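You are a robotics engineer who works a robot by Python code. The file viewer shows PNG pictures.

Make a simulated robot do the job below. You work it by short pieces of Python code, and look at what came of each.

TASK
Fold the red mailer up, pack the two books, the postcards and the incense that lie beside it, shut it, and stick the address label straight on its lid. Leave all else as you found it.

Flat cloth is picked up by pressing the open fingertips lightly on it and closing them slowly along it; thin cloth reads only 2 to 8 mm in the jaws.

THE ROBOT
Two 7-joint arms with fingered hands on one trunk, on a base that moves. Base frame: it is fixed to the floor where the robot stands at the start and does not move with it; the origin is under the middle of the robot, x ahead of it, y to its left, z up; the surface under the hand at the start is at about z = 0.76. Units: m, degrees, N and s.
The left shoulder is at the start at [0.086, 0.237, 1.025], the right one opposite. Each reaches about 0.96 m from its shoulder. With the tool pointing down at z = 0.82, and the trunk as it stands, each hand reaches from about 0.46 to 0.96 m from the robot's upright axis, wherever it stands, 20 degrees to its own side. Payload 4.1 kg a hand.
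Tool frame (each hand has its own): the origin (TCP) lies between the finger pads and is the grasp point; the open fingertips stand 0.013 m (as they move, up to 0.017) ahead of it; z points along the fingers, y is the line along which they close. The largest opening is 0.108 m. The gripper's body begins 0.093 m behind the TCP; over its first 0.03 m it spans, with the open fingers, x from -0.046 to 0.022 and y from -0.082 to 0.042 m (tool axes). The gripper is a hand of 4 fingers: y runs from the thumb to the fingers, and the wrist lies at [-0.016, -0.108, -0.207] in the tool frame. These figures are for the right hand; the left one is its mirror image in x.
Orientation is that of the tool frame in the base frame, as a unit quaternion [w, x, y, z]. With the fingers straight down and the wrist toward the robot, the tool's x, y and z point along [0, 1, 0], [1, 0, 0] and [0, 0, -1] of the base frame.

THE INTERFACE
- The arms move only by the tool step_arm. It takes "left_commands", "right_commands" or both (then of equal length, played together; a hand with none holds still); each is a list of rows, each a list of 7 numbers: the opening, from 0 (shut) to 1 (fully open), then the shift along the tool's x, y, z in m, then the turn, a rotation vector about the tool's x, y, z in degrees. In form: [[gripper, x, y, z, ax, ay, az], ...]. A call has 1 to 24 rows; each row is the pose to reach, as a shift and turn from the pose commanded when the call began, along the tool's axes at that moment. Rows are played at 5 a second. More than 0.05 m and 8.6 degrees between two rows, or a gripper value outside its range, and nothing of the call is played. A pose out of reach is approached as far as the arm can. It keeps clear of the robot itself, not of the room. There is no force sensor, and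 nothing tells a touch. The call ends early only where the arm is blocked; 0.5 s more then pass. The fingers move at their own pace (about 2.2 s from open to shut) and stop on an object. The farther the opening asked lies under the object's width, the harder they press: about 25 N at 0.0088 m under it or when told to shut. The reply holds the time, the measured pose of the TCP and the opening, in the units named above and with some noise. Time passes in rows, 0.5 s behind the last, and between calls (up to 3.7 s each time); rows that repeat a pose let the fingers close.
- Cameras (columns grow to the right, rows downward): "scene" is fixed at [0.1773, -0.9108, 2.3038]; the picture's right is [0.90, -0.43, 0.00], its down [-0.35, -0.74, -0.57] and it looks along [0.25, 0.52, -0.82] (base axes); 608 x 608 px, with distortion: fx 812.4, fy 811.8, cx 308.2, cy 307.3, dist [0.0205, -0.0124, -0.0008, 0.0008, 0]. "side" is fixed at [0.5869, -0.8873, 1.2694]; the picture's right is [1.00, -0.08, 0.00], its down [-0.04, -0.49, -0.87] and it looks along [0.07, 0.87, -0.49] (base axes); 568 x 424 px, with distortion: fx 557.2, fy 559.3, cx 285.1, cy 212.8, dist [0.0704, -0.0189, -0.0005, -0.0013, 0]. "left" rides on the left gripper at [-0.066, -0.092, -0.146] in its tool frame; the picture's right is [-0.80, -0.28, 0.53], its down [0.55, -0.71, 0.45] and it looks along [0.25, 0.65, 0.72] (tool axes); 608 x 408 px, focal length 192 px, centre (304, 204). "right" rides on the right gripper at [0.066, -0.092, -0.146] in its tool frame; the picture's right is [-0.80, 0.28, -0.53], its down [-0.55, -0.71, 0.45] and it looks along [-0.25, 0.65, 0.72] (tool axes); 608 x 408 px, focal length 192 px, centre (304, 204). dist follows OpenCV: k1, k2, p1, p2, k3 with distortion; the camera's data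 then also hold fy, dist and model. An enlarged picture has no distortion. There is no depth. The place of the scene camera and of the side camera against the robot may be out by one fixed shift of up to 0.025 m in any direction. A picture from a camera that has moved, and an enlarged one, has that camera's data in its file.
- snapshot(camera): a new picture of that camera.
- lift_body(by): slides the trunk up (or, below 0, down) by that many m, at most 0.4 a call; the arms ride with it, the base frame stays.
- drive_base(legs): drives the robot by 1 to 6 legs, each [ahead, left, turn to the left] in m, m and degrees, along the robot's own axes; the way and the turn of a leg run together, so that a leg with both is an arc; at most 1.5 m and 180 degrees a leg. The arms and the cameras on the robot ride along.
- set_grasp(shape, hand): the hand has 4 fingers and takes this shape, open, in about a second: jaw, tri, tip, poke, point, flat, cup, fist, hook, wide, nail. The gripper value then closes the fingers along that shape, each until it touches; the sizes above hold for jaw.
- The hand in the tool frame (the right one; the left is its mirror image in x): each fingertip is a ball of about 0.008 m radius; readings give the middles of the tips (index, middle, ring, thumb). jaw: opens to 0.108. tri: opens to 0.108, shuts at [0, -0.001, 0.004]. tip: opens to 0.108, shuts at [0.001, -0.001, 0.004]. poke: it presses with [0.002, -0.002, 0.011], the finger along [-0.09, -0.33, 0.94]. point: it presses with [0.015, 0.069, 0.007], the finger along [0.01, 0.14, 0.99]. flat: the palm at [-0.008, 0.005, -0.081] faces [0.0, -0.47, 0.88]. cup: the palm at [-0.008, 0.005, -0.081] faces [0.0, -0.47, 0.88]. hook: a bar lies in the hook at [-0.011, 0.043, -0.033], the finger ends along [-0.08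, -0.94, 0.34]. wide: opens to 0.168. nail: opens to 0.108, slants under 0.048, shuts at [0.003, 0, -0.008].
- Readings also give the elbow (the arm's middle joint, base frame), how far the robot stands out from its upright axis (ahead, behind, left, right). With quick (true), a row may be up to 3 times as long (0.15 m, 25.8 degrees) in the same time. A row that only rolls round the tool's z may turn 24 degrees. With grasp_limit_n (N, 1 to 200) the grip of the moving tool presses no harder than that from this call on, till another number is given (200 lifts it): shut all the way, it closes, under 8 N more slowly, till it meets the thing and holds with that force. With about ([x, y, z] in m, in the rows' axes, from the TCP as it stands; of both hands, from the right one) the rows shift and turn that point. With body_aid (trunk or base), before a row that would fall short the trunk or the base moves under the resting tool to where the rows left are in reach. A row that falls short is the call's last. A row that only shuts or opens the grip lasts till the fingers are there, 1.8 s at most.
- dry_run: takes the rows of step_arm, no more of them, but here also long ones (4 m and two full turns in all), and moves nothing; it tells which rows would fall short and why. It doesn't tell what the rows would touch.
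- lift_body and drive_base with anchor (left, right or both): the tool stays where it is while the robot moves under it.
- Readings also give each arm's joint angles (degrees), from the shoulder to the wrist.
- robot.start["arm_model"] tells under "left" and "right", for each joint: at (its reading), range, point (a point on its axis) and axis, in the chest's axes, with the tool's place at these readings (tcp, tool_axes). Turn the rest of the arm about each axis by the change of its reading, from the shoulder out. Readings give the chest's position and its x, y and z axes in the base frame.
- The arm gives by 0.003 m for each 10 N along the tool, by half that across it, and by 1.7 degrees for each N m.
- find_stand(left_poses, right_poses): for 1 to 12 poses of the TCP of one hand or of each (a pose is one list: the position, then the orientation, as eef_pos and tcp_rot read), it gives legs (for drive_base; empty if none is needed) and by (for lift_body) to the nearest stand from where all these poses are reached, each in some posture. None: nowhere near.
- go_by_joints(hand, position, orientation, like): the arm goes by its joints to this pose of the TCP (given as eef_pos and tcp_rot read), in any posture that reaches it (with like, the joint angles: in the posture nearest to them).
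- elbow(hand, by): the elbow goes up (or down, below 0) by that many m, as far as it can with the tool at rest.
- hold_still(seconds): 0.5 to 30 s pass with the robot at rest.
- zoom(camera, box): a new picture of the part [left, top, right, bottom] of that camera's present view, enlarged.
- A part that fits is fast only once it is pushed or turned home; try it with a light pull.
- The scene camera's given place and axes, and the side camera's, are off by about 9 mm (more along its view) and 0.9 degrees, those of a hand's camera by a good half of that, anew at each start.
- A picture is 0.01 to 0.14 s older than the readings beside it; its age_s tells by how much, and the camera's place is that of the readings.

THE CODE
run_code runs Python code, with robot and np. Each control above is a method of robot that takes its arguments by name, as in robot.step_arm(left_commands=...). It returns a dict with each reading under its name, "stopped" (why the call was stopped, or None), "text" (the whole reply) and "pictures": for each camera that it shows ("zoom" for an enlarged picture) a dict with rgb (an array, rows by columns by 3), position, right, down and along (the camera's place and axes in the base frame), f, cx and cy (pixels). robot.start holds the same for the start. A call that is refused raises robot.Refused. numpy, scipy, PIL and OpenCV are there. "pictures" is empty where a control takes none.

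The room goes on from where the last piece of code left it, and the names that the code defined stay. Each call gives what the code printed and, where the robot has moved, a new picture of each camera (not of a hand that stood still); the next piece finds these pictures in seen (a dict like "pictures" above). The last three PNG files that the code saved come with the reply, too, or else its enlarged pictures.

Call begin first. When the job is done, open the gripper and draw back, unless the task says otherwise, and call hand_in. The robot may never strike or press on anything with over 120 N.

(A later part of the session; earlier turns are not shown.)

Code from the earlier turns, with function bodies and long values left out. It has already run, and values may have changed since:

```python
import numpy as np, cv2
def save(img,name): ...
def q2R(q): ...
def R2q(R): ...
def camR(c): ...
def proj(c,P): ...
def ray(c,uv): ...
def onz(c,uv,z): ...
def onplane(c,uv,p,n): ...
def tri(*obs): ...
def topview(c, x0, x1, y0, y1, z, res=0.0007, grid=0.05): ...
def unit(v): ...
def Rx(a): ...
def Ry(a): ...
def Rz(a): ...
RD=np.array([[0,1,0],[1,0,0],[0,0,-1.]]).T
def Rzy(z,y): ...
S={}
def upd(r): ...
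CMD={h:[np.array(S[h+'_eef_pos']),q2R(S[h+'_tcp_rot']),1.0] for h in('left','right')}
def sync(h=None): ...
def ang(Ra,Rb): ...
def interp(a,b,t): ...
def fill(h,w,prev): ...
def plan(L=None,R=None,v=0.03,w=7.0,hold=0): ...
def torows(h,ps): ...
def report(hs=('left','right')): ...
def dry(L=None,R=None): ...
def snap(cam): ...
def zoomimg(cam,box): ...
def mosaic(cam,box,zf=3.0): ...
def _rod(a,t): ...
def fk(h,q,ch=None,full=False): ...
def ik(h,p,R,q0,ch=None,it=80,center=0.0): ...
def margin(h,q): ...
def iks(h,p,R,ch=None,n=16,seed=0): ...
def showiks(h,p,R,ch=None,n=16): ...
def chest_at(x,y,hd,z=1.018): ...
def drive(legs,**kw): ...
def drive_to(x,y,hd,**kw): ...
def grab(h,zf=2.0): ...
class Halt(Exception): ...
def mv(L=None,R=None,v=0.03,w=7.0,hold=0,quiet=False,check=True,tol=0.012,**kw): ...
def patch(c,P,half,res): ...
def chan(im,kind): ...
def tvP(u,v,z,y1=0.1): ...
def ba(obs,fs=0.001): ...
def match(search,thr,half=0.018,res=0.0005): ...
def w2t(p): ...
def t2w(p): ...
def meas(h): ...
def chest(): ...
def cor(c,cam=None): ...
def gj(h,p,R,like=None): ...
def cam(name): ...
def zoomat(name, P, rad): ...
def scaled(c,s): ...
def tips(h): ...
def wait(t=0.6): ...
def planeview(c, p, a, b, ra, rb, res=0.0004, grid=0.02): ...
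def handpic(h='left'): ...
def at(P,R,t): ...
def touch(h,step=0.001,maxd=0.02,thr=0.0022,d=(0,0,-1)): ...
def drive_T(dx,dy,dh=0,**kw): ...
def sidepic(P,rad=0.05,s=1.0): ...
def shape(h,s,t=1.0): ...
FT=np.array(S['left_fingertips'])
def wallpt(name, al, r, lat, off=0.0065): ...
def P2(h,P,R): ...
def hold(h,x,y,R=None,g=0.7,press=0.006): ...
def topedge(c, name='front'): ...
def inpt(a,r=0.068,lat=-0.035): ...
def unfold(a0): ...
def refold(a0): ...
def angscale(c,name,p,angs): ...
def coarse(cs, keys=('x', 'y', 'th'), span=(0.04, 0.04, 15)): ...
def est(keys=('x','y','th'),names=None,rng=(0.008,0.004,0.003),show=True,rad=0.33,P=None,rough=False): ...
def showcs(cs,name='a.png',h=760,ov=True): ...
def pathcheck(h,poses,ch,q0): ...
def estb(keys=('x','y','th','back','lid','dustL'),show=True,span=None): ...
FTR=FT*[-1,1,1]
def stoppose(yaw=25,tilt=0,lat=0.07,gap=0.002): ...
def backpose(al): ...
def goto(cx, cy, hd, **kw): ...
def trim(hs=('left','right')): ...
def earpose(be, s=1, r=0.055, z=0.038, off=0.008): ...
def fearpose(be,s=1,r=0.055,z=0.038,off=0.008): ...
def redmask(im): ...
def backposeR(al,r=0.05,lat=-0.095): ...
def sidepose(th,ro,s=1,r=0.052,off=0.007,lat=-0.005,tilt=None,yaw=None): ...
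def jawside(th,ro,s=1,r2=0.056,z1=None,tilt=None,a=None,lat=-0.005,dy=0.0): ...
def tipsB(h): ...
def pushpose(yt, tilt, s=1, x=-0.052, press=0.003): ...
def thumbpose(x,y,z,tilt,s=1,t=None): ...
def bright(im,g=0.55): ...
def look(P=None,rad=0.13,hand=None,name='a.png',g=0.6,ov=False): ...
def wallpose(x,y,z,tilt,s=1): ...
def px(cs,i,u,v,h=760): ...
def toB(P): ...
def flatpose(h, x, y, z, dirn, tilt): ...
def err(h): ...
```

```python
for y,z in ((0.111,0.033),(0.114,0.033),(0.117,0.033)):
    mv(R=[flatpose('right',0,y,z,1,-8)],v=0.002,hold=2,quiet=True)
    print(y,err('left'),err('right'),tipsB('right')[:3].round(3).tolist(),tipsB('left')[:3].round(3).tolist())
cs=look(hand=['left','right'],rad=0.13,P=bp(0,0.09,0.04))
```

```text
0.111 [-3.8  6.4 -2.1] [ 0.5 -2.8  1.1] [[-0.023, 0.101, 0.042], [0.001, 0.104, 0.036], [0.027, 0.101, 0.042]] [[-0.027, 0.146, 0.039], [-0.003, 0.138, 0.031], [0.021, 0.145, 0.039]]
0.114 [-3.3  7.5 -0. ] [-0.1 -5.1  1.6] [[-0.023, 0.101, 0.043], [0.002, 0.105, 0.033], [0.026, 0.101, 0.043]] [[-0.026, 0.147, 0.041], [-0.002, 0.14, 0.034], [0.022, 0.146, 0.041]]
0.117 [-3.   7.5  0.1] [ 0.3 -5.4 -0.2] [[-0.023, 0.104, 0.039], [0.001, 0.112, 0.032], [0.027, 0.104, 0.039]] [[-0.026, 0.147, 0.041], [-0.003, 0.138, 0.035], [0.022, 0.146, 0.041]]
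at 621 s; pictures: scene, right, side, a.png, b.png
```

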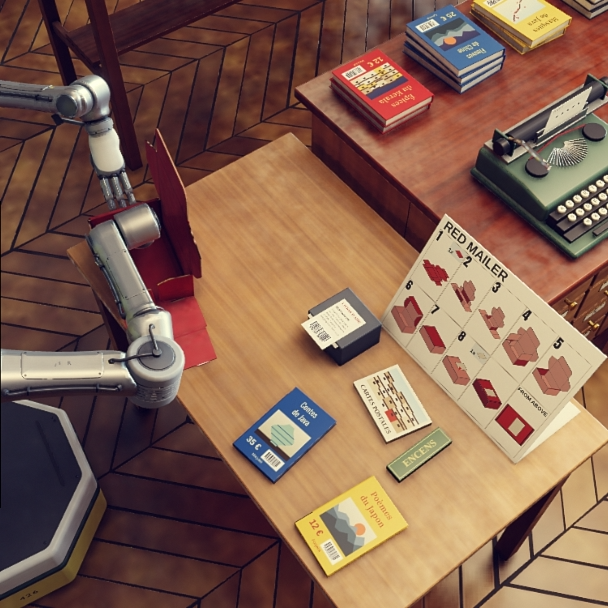

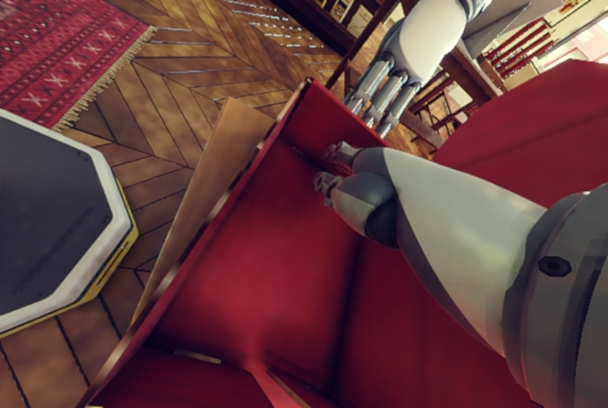

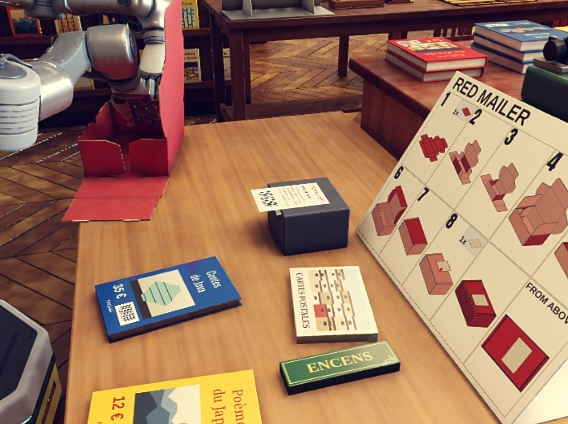

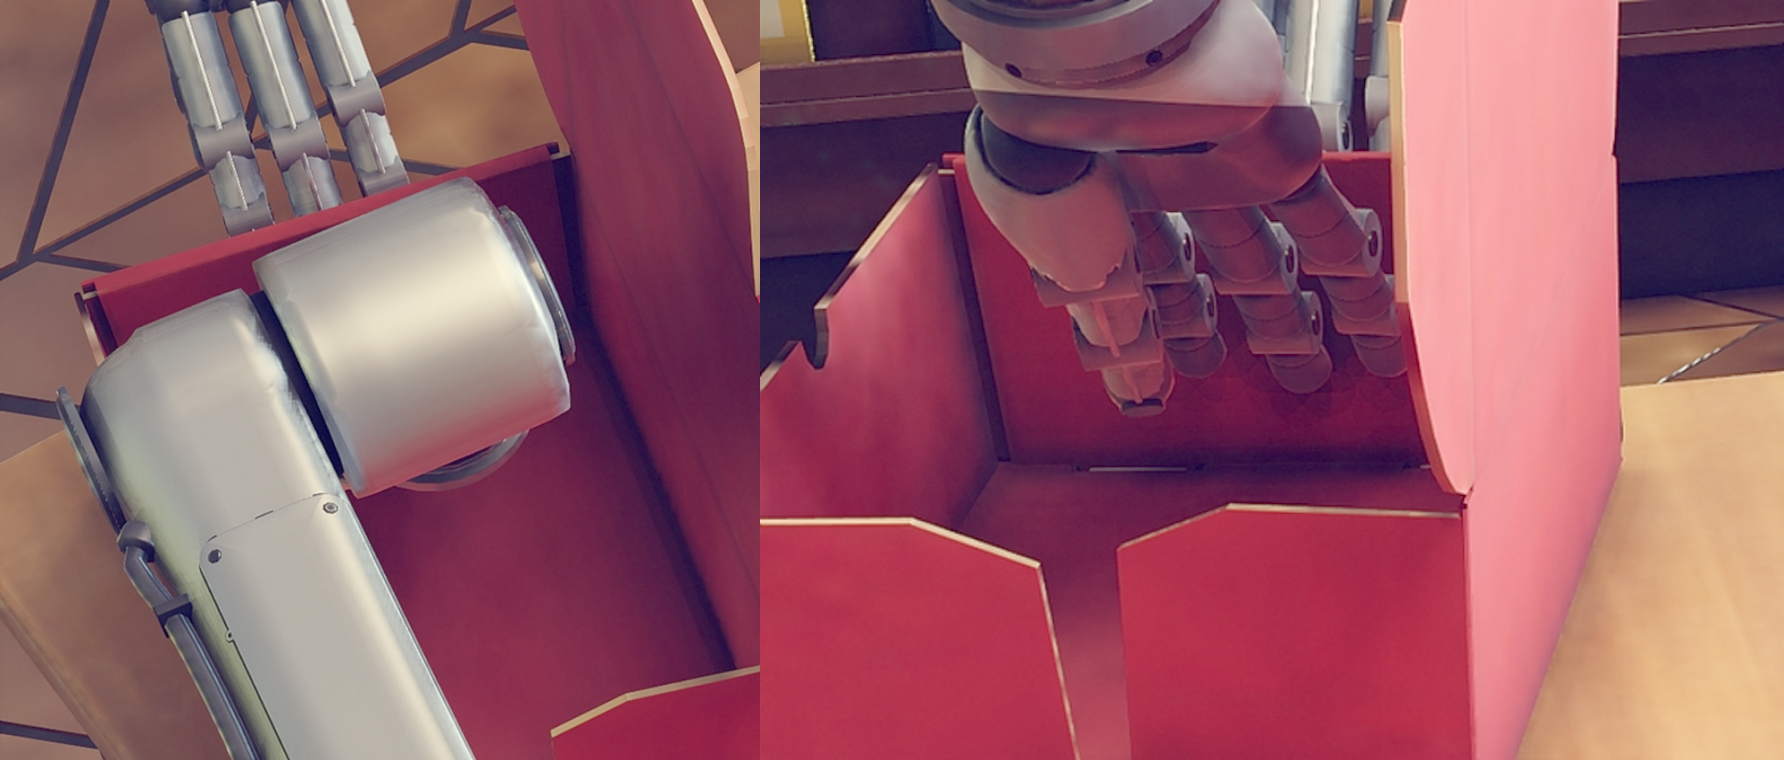

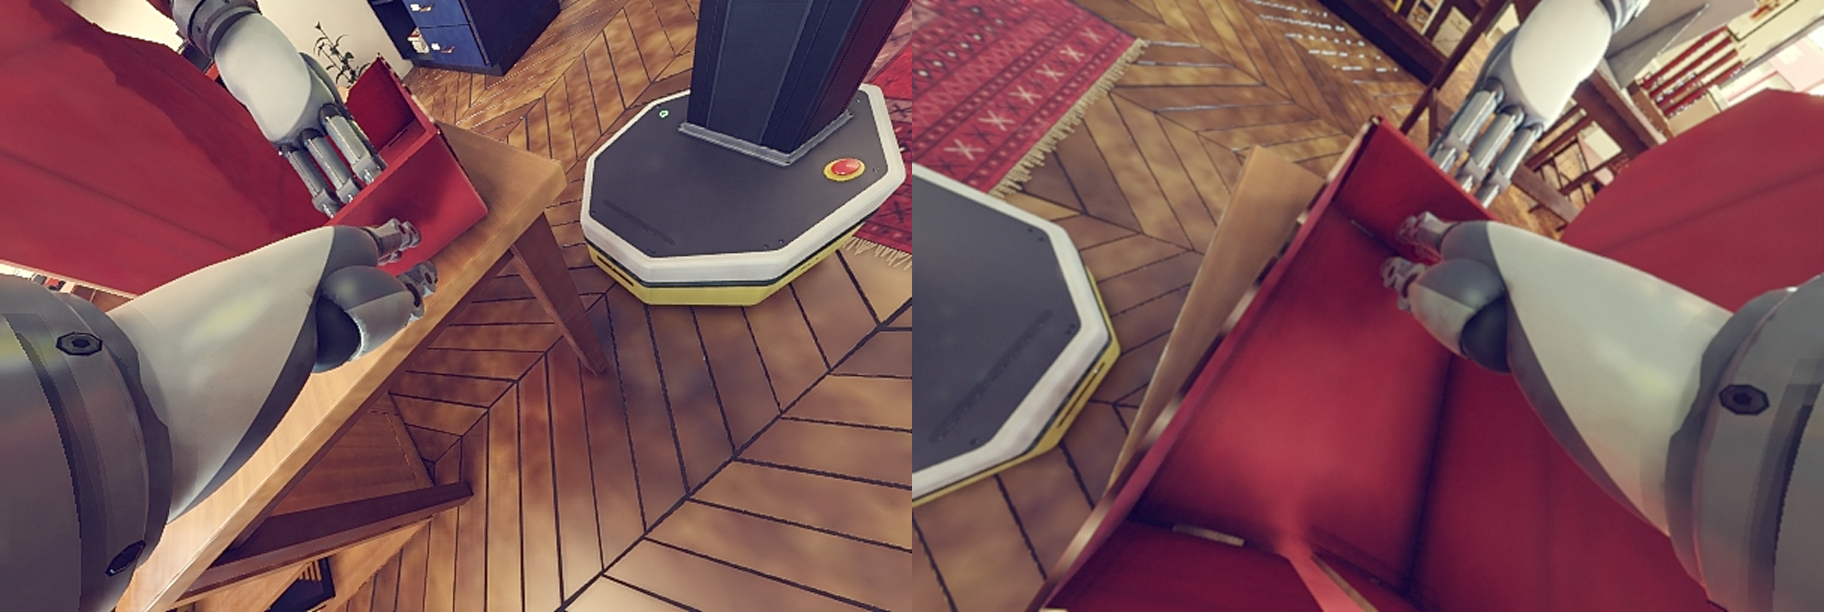

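```python
mv(R=[flatpose('right',0,0.119,0.032,1,-8)],v=0.002,hold=2,quiet=True)
print(err('left'),err('right'),tipsB('right')[:3].round(3).tolist(),tipsB('left')[:3].round(3).tolist())
mv(L=[flatpose('left',0,0.138,0.036,-1,-5),flatpose('left',0,0.15,0.038,-1,-5)],R=[flatpose('right',0,0.108,0.033,1,-8),flatpose('right',0,0.09,0.036,1,-8)],v=0.004,quiet=True)
mv(R=[flatpose('right',0,0.04,0.06,1,-8),flatpose('right',0,0.0,0.16,1,-8)],v=0.025,hold=1)
cs=look(rad=0.1,P=bp(0,0.11,0.04))
```

```text
[-3.1  7.9 -0.2] [ 2.  -5.3 -0.9] [[-0.022, 0.106, 0.038], [0.002, 0.115, 0.03], [0.028, 0.106, 0.037]] [[-0.026, 0.147, 0.041], [-0.002, 0.139, 0.034], [0.022, 0.146, 0.041]]
  right p [-0.12    0.0315  0.1558] err mm [-0.4 -0.4  0.6] rot err 0.1 w 0.1041 q [73.4, 55.4, -59.9, 125.0, 90.4, -67.2, 1.4]
at 627 s; pictures: scene, right, left, side, a.png
```

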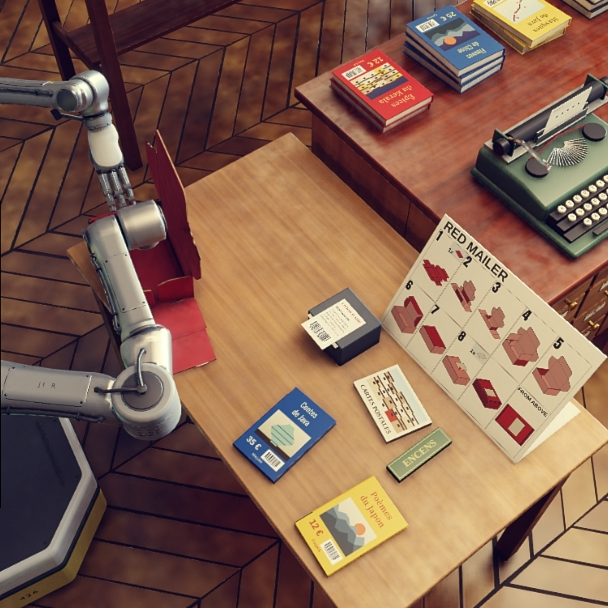

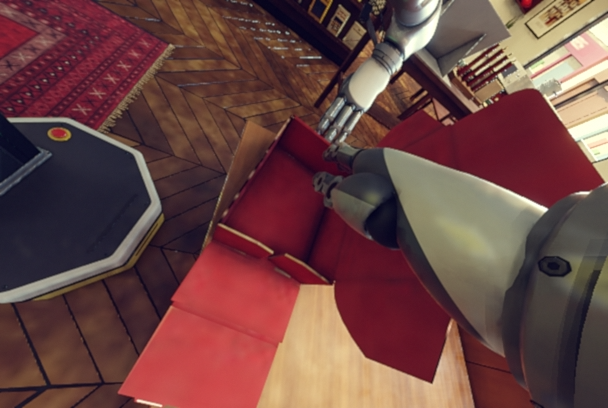

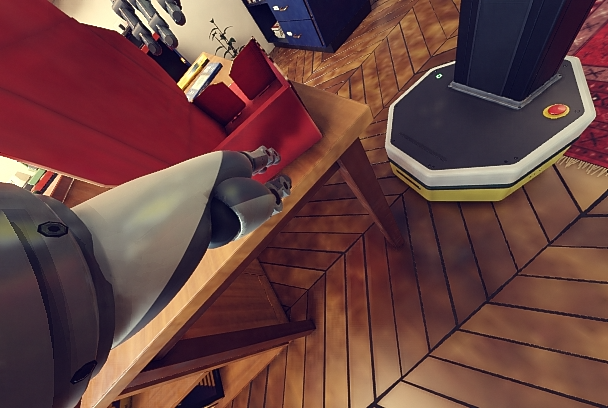

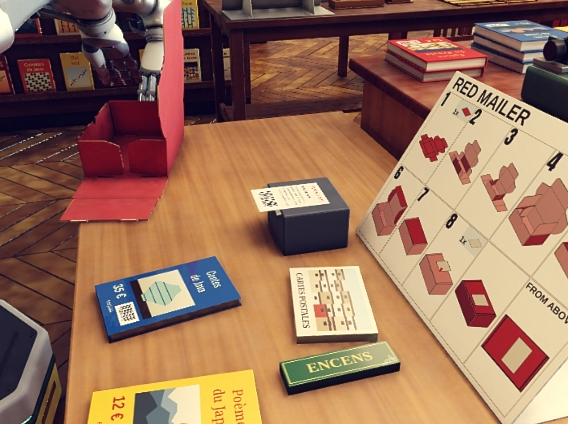

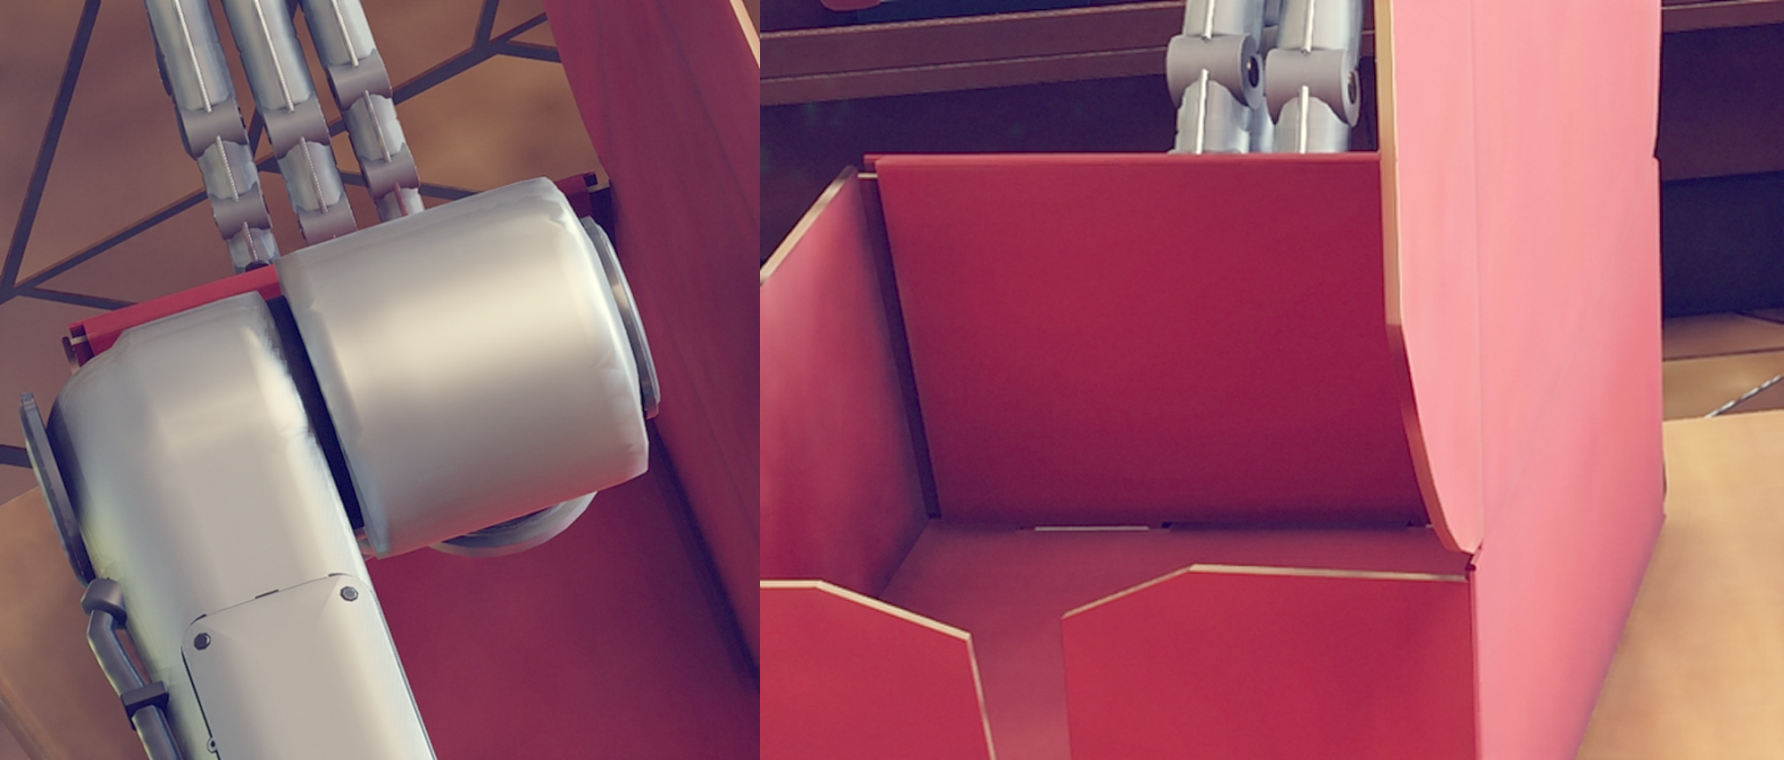

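```python
B.update(sideL=90,spineL=90,inL=90)
cs1=estb(keys=('x','y','th','back','lid','dustL'))
import linecache
ks=sorted([k for k in linecache.cache if k.startswith('code')],key=lambda s:int(s[4:]) if s[4:].isdigit() else 0); print(ks[-1])
n=int(ks[-1][4:])
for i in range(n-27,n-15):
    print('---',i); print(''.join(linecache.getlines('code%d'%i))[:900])
```

```text
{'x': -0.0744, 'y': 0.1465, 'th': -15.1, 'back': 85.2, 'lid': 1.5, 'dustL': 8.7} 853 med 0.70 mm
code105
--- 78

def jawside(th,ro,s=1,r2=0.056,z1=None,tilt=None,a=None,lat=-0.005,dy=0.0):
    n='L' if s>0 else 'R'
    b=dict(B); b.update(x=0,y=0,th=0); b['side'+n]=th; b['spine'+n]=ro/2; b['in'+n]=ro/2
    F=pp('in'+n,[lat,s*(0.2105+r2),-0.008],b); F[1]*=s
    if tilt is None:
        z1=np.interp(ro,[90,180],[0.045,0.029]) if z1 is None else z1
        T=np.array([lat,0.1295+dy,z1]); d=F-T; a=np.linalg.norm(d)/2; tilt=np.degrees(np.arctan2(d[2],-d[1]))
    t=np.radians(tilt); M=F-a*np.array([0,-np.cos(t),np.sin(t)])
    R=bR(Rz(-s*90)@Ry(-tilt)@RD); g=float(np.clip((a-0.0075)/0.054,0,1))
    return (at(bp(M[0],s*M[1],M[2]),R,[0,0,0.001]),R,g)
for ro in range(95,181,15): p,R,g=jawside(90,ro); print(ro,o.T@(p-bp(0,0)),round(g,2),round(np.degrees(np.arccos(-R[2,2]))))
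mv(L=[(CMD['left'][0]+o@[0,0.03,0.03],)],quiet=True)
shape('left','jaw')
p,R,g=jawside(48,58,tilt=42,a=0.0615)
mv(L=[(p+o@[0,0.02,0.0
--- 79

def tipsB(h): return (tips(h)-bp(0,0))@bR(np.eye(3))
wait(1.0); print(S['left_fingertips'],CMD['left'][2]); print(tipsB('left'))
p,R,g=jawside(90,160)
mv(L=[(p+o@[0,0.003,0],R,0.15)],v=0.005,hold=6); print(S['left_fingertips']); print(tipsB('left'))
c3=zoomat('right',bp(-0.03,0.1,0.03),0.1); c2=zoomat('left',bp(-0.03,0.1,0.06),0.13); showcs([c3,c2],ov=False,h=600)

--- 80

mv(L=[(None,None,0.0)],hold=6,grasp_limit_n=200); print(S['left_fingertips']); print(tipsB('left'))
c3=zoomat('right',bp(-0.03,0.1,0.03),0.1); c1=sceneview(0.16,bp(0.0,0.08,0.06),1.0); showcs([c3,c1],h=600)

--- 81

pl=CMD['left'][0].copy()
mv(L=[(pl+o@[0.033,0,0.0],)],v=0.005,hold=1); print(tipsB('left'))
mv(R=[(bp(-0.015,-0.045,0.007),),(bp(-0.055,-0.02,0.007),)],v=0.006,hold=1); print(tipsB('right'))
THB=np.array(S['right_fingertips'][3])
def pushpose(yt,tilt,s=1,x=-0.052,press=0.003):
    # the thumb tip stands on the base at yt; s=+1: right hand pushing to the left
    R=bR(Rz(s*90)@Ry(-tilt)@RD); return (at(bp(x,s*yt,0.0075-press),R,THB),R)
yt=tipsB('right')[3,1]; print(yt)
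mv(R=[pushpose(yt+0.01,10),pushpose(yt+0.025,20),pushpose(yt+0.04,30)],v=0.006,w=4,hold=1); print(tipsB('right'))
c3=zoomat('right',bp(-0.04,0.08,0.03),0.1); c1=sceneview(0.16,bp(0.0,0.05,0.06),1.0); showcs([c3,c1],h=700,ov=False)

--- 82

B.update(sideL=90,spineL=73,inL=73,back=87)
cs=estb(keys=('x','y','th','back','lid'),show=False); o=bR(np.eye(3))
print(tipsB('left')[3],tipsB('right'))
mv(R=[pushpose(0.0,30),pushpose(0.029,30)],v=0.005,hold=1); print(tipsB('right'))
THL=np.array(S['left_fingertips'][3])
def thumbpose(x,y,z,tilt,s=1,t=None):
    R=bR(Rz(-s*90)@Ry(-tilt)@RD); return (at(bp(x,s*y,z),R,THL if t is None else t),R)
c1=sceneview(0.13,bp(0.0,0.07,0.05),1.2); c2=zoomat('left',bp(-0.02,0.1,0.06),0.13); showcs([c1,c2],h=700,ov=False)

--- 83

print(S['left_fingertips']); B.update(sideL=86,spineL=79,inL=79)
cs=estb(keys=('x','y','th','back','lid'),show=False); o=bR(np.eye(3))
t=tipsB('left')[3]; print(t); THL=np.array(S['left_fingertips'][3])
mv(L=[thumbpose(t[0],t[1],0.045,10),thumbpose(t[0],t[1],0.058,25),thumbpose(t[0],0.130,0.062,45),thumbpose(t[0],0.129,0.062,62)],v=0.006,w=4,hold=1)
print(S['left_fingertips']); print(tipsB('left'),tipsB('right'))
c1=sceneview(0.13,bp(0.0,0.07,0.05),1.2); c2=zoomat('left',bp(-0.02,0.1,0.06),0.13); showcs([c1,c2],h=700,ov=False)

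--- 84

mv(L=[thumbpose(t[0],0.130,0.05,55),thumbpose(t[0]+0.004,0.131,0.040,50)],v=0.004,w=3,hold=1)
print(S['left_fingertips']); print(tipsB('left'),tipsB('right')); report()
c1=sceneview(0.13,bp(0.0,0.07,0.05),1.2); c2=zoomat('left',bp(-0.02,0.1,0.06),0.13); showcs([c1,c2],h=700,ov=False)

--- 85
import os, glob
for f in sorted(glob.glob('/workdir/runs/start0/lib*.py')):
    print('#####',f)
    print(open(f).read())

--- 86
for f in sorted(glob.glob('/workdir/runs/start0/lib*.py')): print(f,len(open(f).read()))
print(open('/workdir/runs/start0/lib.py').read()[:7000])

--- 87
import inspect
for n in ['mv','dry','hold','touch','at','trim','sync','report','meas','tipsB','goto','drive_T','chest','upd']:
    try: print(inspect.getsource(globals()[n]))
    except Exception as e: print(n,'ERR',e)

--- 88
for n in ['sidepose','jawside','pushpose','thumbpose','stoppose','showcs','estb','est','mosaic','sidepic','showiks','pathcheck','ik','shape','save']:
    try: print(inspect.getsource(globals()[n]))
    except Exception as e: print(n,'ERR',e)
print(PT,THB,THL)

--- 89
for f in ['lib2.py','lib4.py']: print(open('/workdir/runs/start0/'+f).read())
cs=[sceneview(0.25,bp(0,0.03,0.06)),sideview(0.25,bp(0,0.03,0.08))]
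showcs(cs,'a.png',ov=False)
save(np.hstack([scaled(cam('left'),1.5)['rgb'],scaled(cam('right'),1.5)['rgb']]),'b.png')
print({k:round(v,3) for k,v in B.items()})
at 627 s; pictures: a.png
```

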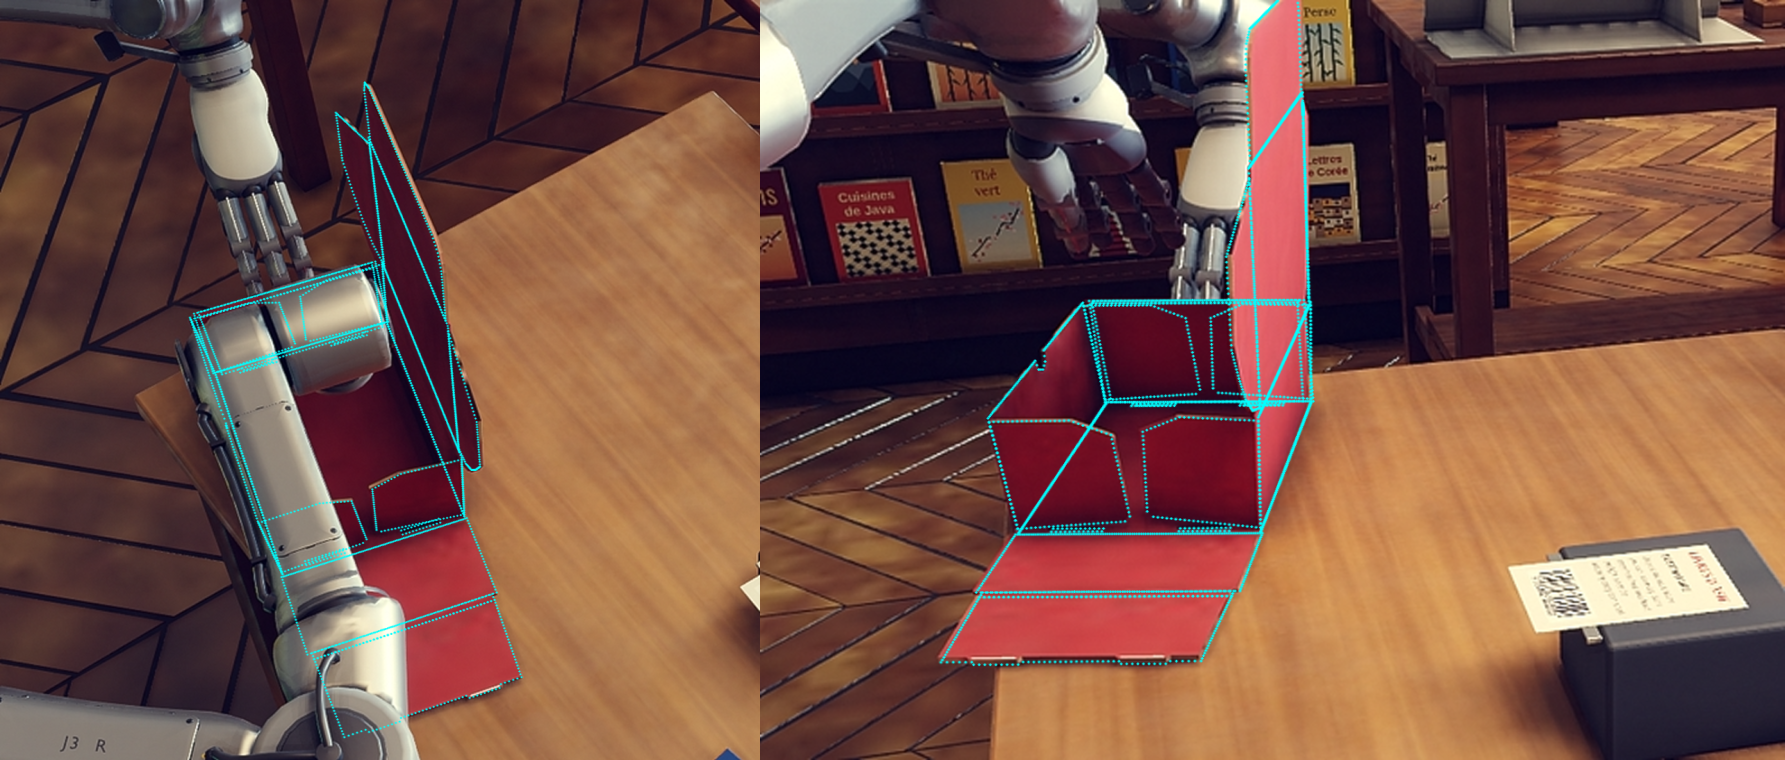

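```python
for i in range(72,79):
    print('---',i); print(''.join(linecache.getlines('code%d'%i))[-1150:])
print(pp('inR',[[-0.076,-0.2915],[-0.079,-0.2105],[0.076,-0.2915],[-0.03,-0.2915]]),chest())
```

```text
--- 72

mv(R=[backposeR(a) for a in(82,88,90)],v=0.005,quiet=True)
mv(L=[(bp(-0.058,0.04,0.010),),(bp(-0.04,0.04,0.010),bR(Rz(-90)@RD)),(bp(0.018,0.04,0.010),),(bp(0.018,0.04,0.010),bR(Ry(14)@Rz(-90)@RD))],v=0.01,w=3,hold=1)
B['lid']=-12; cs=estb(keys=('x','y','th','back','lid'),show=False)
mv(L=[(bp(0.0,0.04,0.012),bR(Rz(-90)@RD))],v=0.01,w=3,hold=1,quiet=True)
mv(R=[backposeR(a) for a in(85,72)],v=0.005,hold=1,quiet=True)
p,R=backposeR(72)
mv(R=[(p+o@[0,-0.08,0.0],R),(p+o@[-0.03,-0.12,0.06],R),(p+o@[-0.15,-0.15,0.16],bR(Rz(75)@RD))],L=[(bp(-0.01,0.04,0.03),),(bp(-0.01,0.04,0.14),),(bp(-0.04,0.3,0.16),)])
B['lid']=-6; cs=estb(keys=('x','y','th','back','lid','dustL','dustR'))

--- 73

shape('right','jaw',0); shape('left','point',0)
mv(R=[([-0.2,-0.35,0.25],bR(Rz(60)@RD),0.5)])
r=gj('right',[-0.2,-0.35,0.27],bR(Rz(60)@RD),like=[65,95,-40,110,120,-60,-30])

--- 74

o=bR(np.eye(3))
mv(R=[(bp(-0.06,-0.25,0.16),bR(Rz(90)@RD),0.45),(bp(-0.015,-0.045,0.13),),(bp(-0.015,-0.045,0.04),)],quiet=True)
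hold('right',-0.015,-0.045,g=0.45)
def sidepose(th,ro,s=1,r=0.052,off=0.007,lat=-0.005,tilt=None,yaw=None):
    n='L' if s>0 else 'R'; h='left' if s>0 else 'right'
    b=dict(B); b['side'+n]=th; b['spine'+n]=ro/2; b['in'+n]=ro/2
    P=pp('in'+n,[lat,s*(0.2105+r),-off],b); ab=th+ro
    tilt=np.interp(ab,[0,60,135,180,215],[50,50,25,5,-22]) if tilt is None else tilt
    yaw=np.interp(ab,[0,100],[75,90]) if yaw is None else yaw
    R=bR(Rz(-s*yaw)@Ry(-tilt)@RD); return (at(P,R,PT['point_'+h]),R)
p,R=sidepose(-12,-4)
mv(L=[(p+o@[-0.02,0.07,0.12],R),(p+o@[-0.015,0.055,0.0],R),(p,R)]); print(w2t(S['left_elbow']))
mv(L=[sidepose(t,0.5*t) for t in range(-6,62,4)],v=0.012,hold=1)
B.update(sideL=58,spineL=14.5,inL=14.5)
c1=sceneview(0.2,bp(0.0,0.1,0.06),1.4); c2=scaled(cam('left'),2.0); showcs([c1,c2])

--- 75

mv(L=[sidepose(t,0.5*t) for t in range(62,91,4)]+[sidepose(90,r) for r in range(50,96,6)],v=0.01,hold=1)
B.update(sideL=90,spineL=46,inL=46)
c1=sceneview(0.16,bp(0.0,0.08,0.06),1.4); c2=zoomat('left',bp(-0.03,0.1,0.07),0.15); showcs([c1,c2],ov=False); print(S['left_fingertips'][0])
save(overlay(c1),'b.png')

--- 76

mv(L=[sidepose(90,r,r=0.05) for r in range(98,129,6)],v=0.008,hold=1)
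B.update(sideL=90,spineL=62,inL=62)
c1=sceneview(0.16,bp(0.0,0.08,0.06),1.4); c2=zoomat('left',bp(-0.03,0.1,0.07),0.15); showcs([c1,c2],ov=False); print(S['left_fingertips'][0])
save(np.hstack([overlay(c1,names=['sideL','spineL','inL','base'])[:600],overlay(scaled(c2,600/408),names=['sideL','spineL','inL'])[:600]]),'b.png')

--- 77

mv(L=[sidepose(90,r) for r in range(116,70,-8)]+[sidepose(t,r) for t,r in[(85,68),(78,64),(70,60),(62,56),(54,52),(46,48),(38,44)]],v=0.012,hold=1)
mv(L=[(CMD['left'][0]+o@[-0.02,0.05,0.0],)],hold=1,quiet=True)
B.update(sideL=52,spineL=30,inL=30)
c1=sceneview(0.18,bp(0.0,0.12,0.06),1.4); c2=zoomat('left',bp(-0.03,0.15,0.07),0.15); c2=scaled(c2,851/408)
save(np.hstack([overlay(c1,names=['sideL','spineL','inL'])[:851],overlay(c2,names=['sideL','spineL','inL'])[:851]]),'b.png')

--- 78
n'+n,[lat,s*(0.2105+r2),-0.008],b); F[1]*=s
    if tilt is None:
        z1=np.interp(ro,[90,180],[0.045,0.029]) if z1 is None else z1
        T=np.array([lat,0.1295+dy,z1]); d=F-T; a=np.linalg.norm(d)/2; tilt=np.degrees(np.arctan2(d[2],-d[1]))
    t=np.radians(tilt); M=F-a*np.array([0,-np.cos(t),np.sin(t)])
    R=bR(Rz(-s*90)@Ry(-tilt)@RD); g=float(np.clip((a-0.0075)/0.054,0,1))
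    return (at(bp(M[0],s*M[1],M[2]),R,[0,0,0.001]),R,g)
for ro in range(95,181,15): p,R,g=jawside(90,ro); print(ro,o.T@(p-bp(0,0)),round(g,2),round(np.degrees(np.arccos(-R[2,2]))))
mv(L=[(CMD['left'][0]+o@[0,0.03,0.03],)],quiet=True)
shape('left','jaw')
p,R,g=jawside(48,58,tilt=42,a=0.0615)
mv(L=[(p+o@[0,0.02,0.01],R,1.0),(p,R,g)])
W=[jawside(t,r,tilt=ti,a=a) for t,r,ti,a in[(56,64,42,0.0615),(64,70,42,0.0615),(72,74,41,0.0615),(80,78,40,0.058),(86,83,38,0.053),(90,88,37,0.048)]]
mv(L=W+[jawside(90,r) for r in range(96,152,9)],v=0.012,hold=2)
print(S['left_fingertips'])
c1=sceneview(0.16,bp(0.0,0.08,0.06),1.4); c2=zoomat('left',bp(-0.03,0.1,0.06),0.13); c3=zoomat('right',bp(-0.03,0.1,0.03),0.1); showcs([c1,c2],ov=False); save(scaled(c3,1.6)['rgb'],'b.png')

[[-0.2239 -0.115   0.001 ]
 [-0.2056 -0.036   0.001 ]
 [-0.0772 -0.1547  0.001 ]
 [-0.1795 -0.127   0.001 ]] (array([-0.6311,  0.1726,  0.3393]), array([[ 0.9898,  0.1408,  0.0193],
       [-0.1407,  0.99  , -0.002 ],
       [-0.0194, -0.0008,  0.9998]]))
at 627 s; pictures: none, as the robot has not moved
```

```python
o=bR(np.eye(3))
def fside(th,ro,h='right',r=0.052,lat=-0.012,off=0.008,tilt=None,fi=1,yaw=90):
    b=dict(B); b['sideR']=th; b['spineR']=ro/2; b['inR']=ro/2
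    P=pp('inR',[lat,-(0.2105+r),-off],b); ab=th+ro
    if h=='right':
        tilt=np.interp(ab,[0,60,135,180,210],[6,4,-12,-25,-38]) if tilt is None else tilt
        R=bR(Rz(yaw)@Ry(-tilt)@RD); return (at(P,R,FTR[fi]),R)
    tilt=-8 if tilt is None else tilt
    R=bR(Rz(-yaw)@Ry(-tilt)@RD); return (at(P,R,FT[fi]),R)
p,R=fside(-3,-1,r=0.068,lat=-0.068,fi=2,off=0.009)
print(p+np.array(FTR)@R.T)
W=[(p+o@[0,0.1,0.15],R),(p+o@[0,-0.03,0.06],R),(p,R)]+[fside(t,t/2,r=0.066,lat=-0.064,fi=2) for t in(10,30,55)]+[fside(t,t/2) for t in(25,60,90)]+[fside(90,r,r=0.045) for r in(70,95,118)]+[flatpose('right',0,-0.16,0.12,1,-10),flatpose('right',0,-0.131,0.036,1,-5)]
print(pathcheck('right',W,None,S['right_joint angles']))
W=[(bp(-0.015,0.035,0.14),bR(Rz(-90)@RD)),(bp(-0.015,0.035,0.005),bR(Rz(-90)@RD))]+[fside(90,r,'left',r=0.067,lat=0.008) for r in(100,118,140,163,180)]
print(pathcheck('left',W,None,S['left_joint angles']))
```

```text
[[-0.258  -0.0931 -0.0172]
 [-0.2334 -0.0893 -0.0219]
 [-0.2126 -0.1037 -0.0175]
 [-0.2738 -0.1415 -0.0183]]
([2, 15, 17, 14, 8, 2, 22, 15, 15, 16, 19, 22, 16, 19], array([ 53.,  68., -62., 125.,  87., -55., -19.]))
([27, 31, 30, 30, 31, 32, 32], array([ 66.,  47., -70., 111.,  88., -60., -25.]))
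at 627 s; pictures: none, as the robot has not moved
```

```python
p,R=fside(-1,-1,r=0.068,lat=-0.068,fi=2,off=0.008)
WR=[(p+o@[0,0.1,0.15],R),(p+o@[0,-0.03,0.06],R),(p,R)]+[fside(t,t/2,r=0.066,lat=-0.064,fi=2) for t in(10,30,55)]+[fside(t,t/2) for t in(25,60,90)]+[fside(90,r,r=0.045) for r in(70,95,118)]+[flatpose('right',0,-0.16,0.12,1,-10),flatpose('right',0,-0.131,0.036,1,-5)]
WL=[(bp(-0.015,0.035,0.14),bR(Rz(-90)@RD)),(bp(-0.015,0.035,0.005),bR(Rz(-90)@RD))]+[fside(90,r,'left',r=0.067,lat=0.008) for r in(100,118,140,163,180)]
for cx,cy,hd in[(-0.70,0.18,-8),(-0.72,0.2,-15),(-0.72,0.14,-8),(-0.75,0.18,-8)]:
    ch=(np.array([cx,cy,0.339]),Rz(hd))
    print(cx,cy,hd,pathcheck('right',WR,ch,S['right_joint angles'])[0],pathcheck('left',WL,ch,S['left_joint angles'])[0])
print(p+np.array(FTR)@R.T)
```

```text
-0.7 0.18 -8 [13, 25, 27, 24, 19, 13, 35, 28, 29, 30, 33, 37, 30, 33] [43, 47, 46, 47, 48, 48, 49]
-0.72 0.2 -15 [24, 35, 37, 34, 29, 23, 46, 40, 40, 42, 42, 38, 42, 45] [42, 46, 45, 46, 46, 47, 48]
-0.72 0.14 -8 [14, 23, 26, 23, 18, 14, 35, 30, 33, 35, 39, 39, 32, 35] [43, 48, 44, 45, 47, 48, 49]
-0.75 0.18 -8 [22, 33, 35, 33, 27, 22, 45, 39, 40, 42, 42, 38, 41, 44] [41, 47, 42, 43, 45, 46, 47]
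[[-0.2581 -0.0936 -0.0107]
 [-0.2336 -0.0899 -0.0154]
 [-0.2127 -0.1042 -0.011 ]
 [-0.2739 -0.142  -0.0118]]
at 627 s; pictures: none, as the robot has not moved
```

```python
mv(L=[flatpose('left',0,0.16,0.15,-1,-5)],quiet=True)
goto(-0.725,0.186,-8.3)
shape('left','jaw')
o=bR(np.eye(3))
p,R=fside(-1,-1,r=0.068,lat=-0.068,fi=2,off=0.008)
mv(R=[(p+o@[0,0.1,0.16],R),(p+o@[0,-0.03,0.07],R)],L=[(bp(-0.015,0.14,0.15),bR(Rz(-90)@RD),0.35),(bp(-0.015,0.035,0.13),)],quiet=True)
mv(L=[(bp(-0.015,0.035,0.04),)],quiet=True)
hold('left',-0.015,0.035,g=0.35)
mv(R=[(p+o@[0,-0.035,0.0],R)],hold=1)
print(tips('right'))
cs=look(P=bp(-0.03,-0.22,0.02),rad=0.17,hand=['right'],ov=True)
```

```text
None [-0.326, 0.1734, 3.6]
chest [-0.723   0.1872  0.3392]
left jaw None 0.1057 [[-0.0085, 0.0565, 0.0048], [0.0094, 0.0623, 0.0053], [0.0279, 0.0622, -0.0003], [0.0066, -0.061, 0.0023]]
  left p [-0.0801  0.1836  0.0105] err mm [-0.4 -0.7  5.5] rot err 0.3 w 0.0377 q [55.9, 39.5, -48.9, 91.4, 92.3, -72.6, -45.7]
  right p [-0.2816 -0.2283 -0.0486] err mm [ 0.7 -1.1 -0.8] rot err 0.4 w 0.1041 q [30.5, 77.9, -47.4, 109.0, 115.5, -49.7, -65.9]
[[-0.2679 -0.1273 -0.0107]
 [-0.242  -0.1235 -0.0148]
 [-0.2198 -0.1398 -0.0111]
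 [-0.2815 -0.1766 -0.013 ]]
at 643 s; pictures: scene, right, left, side, a.png, b.png
```

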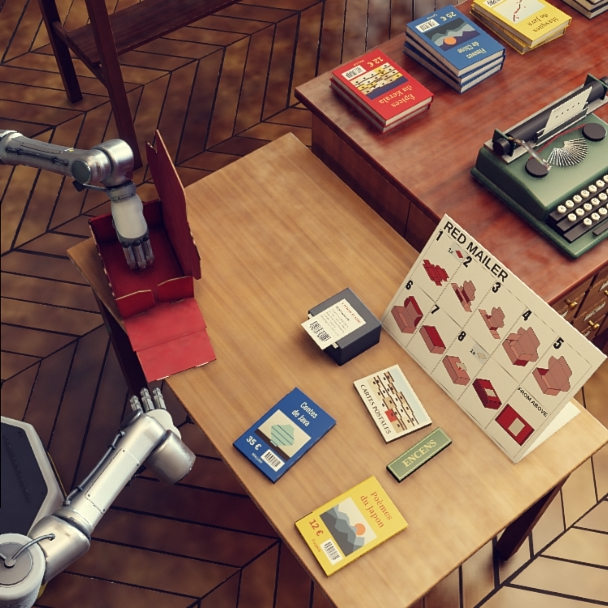

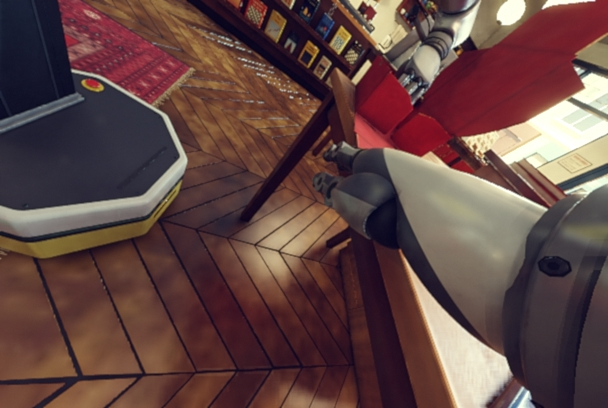

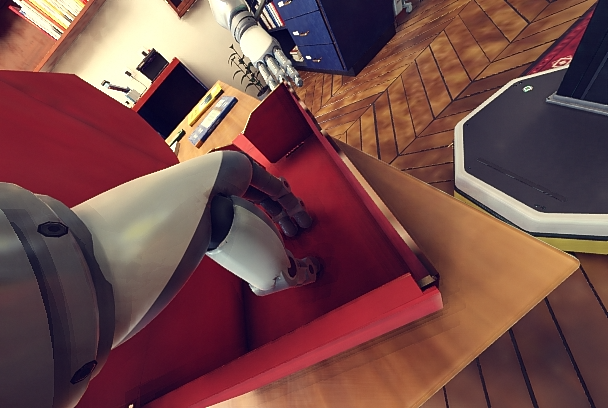

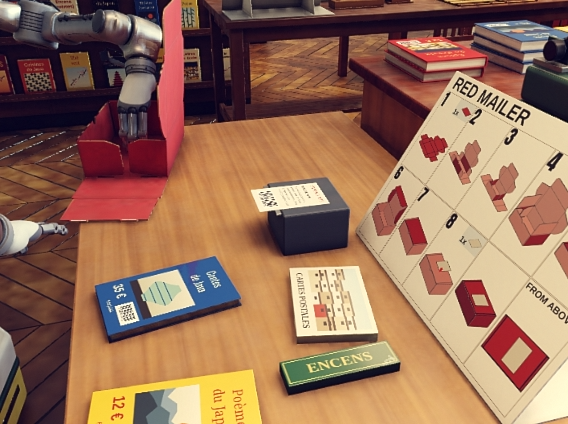

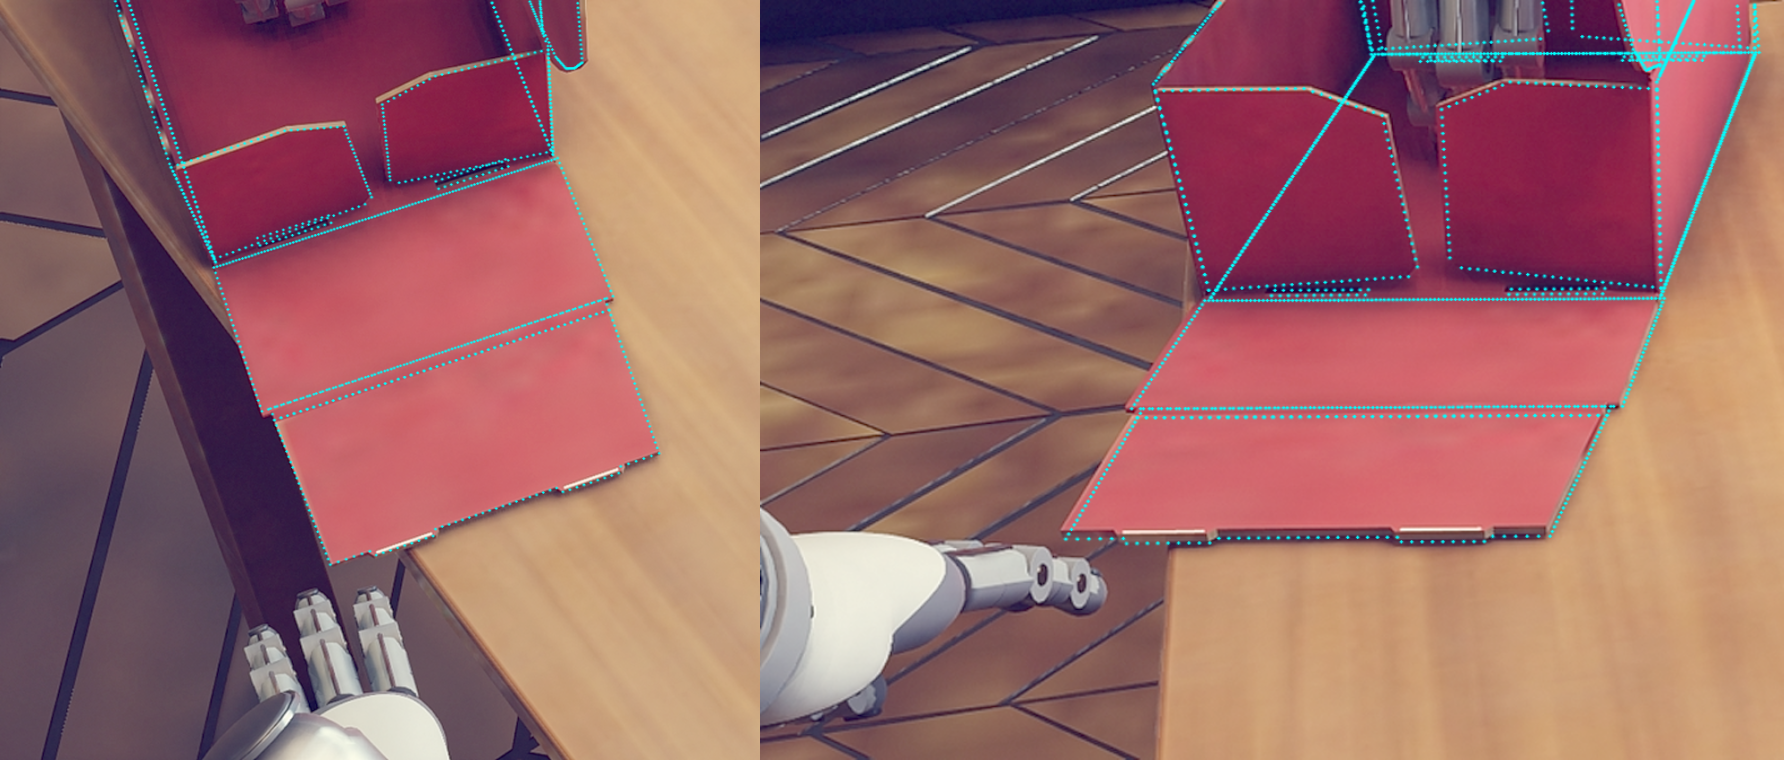

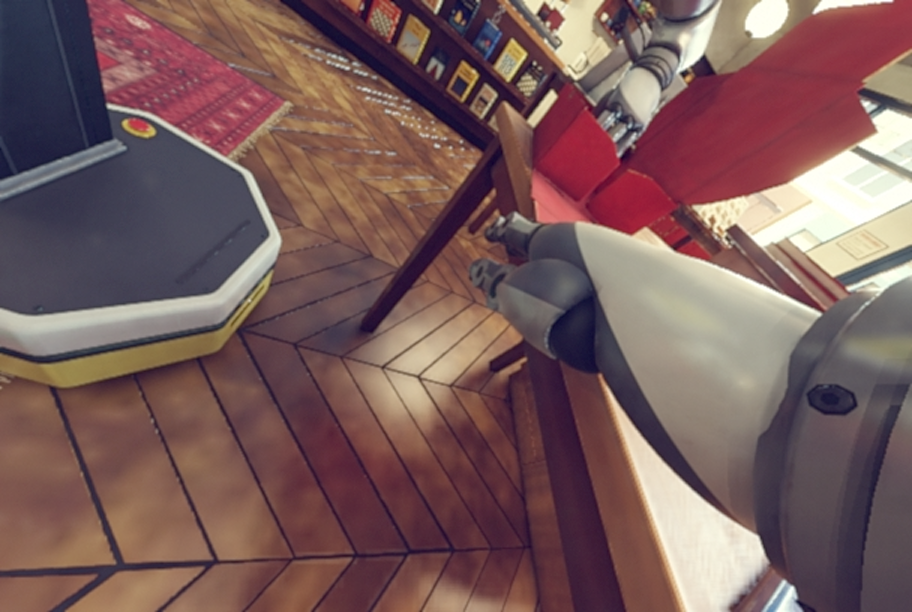

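```python
p,R=fside(-3,-1,r=0.066,lat=-0.066,fi=2,off=0.008)
mv(R=[(p+o@[0,-0.035,0.0],R),(p,R)],v=0.01,quiet=True)
mv(R=[fside(t,t/2,r=0.064,lat=-0.066+min(max(t,0),12)/12*0.008,fi=2) for t in range(0,25,3)],v=0.008,hold=1)
B.update(sideR=24,spineR=6,inR=6)
cs=look(P=bp(-0.03,-0.2,0.04),rad=0.17,ov=True)
```

```text
right p [-0.2585 -0.181   0.0357] err mm [ 0.1 -2.9  1.1] rot err 0.6 w 0.1041 q [40.0, 79.9, -47.5, 117.7, 112.3, -51.7, -50.6]
at 648 s; pictures: scene, right, side, a.png
```

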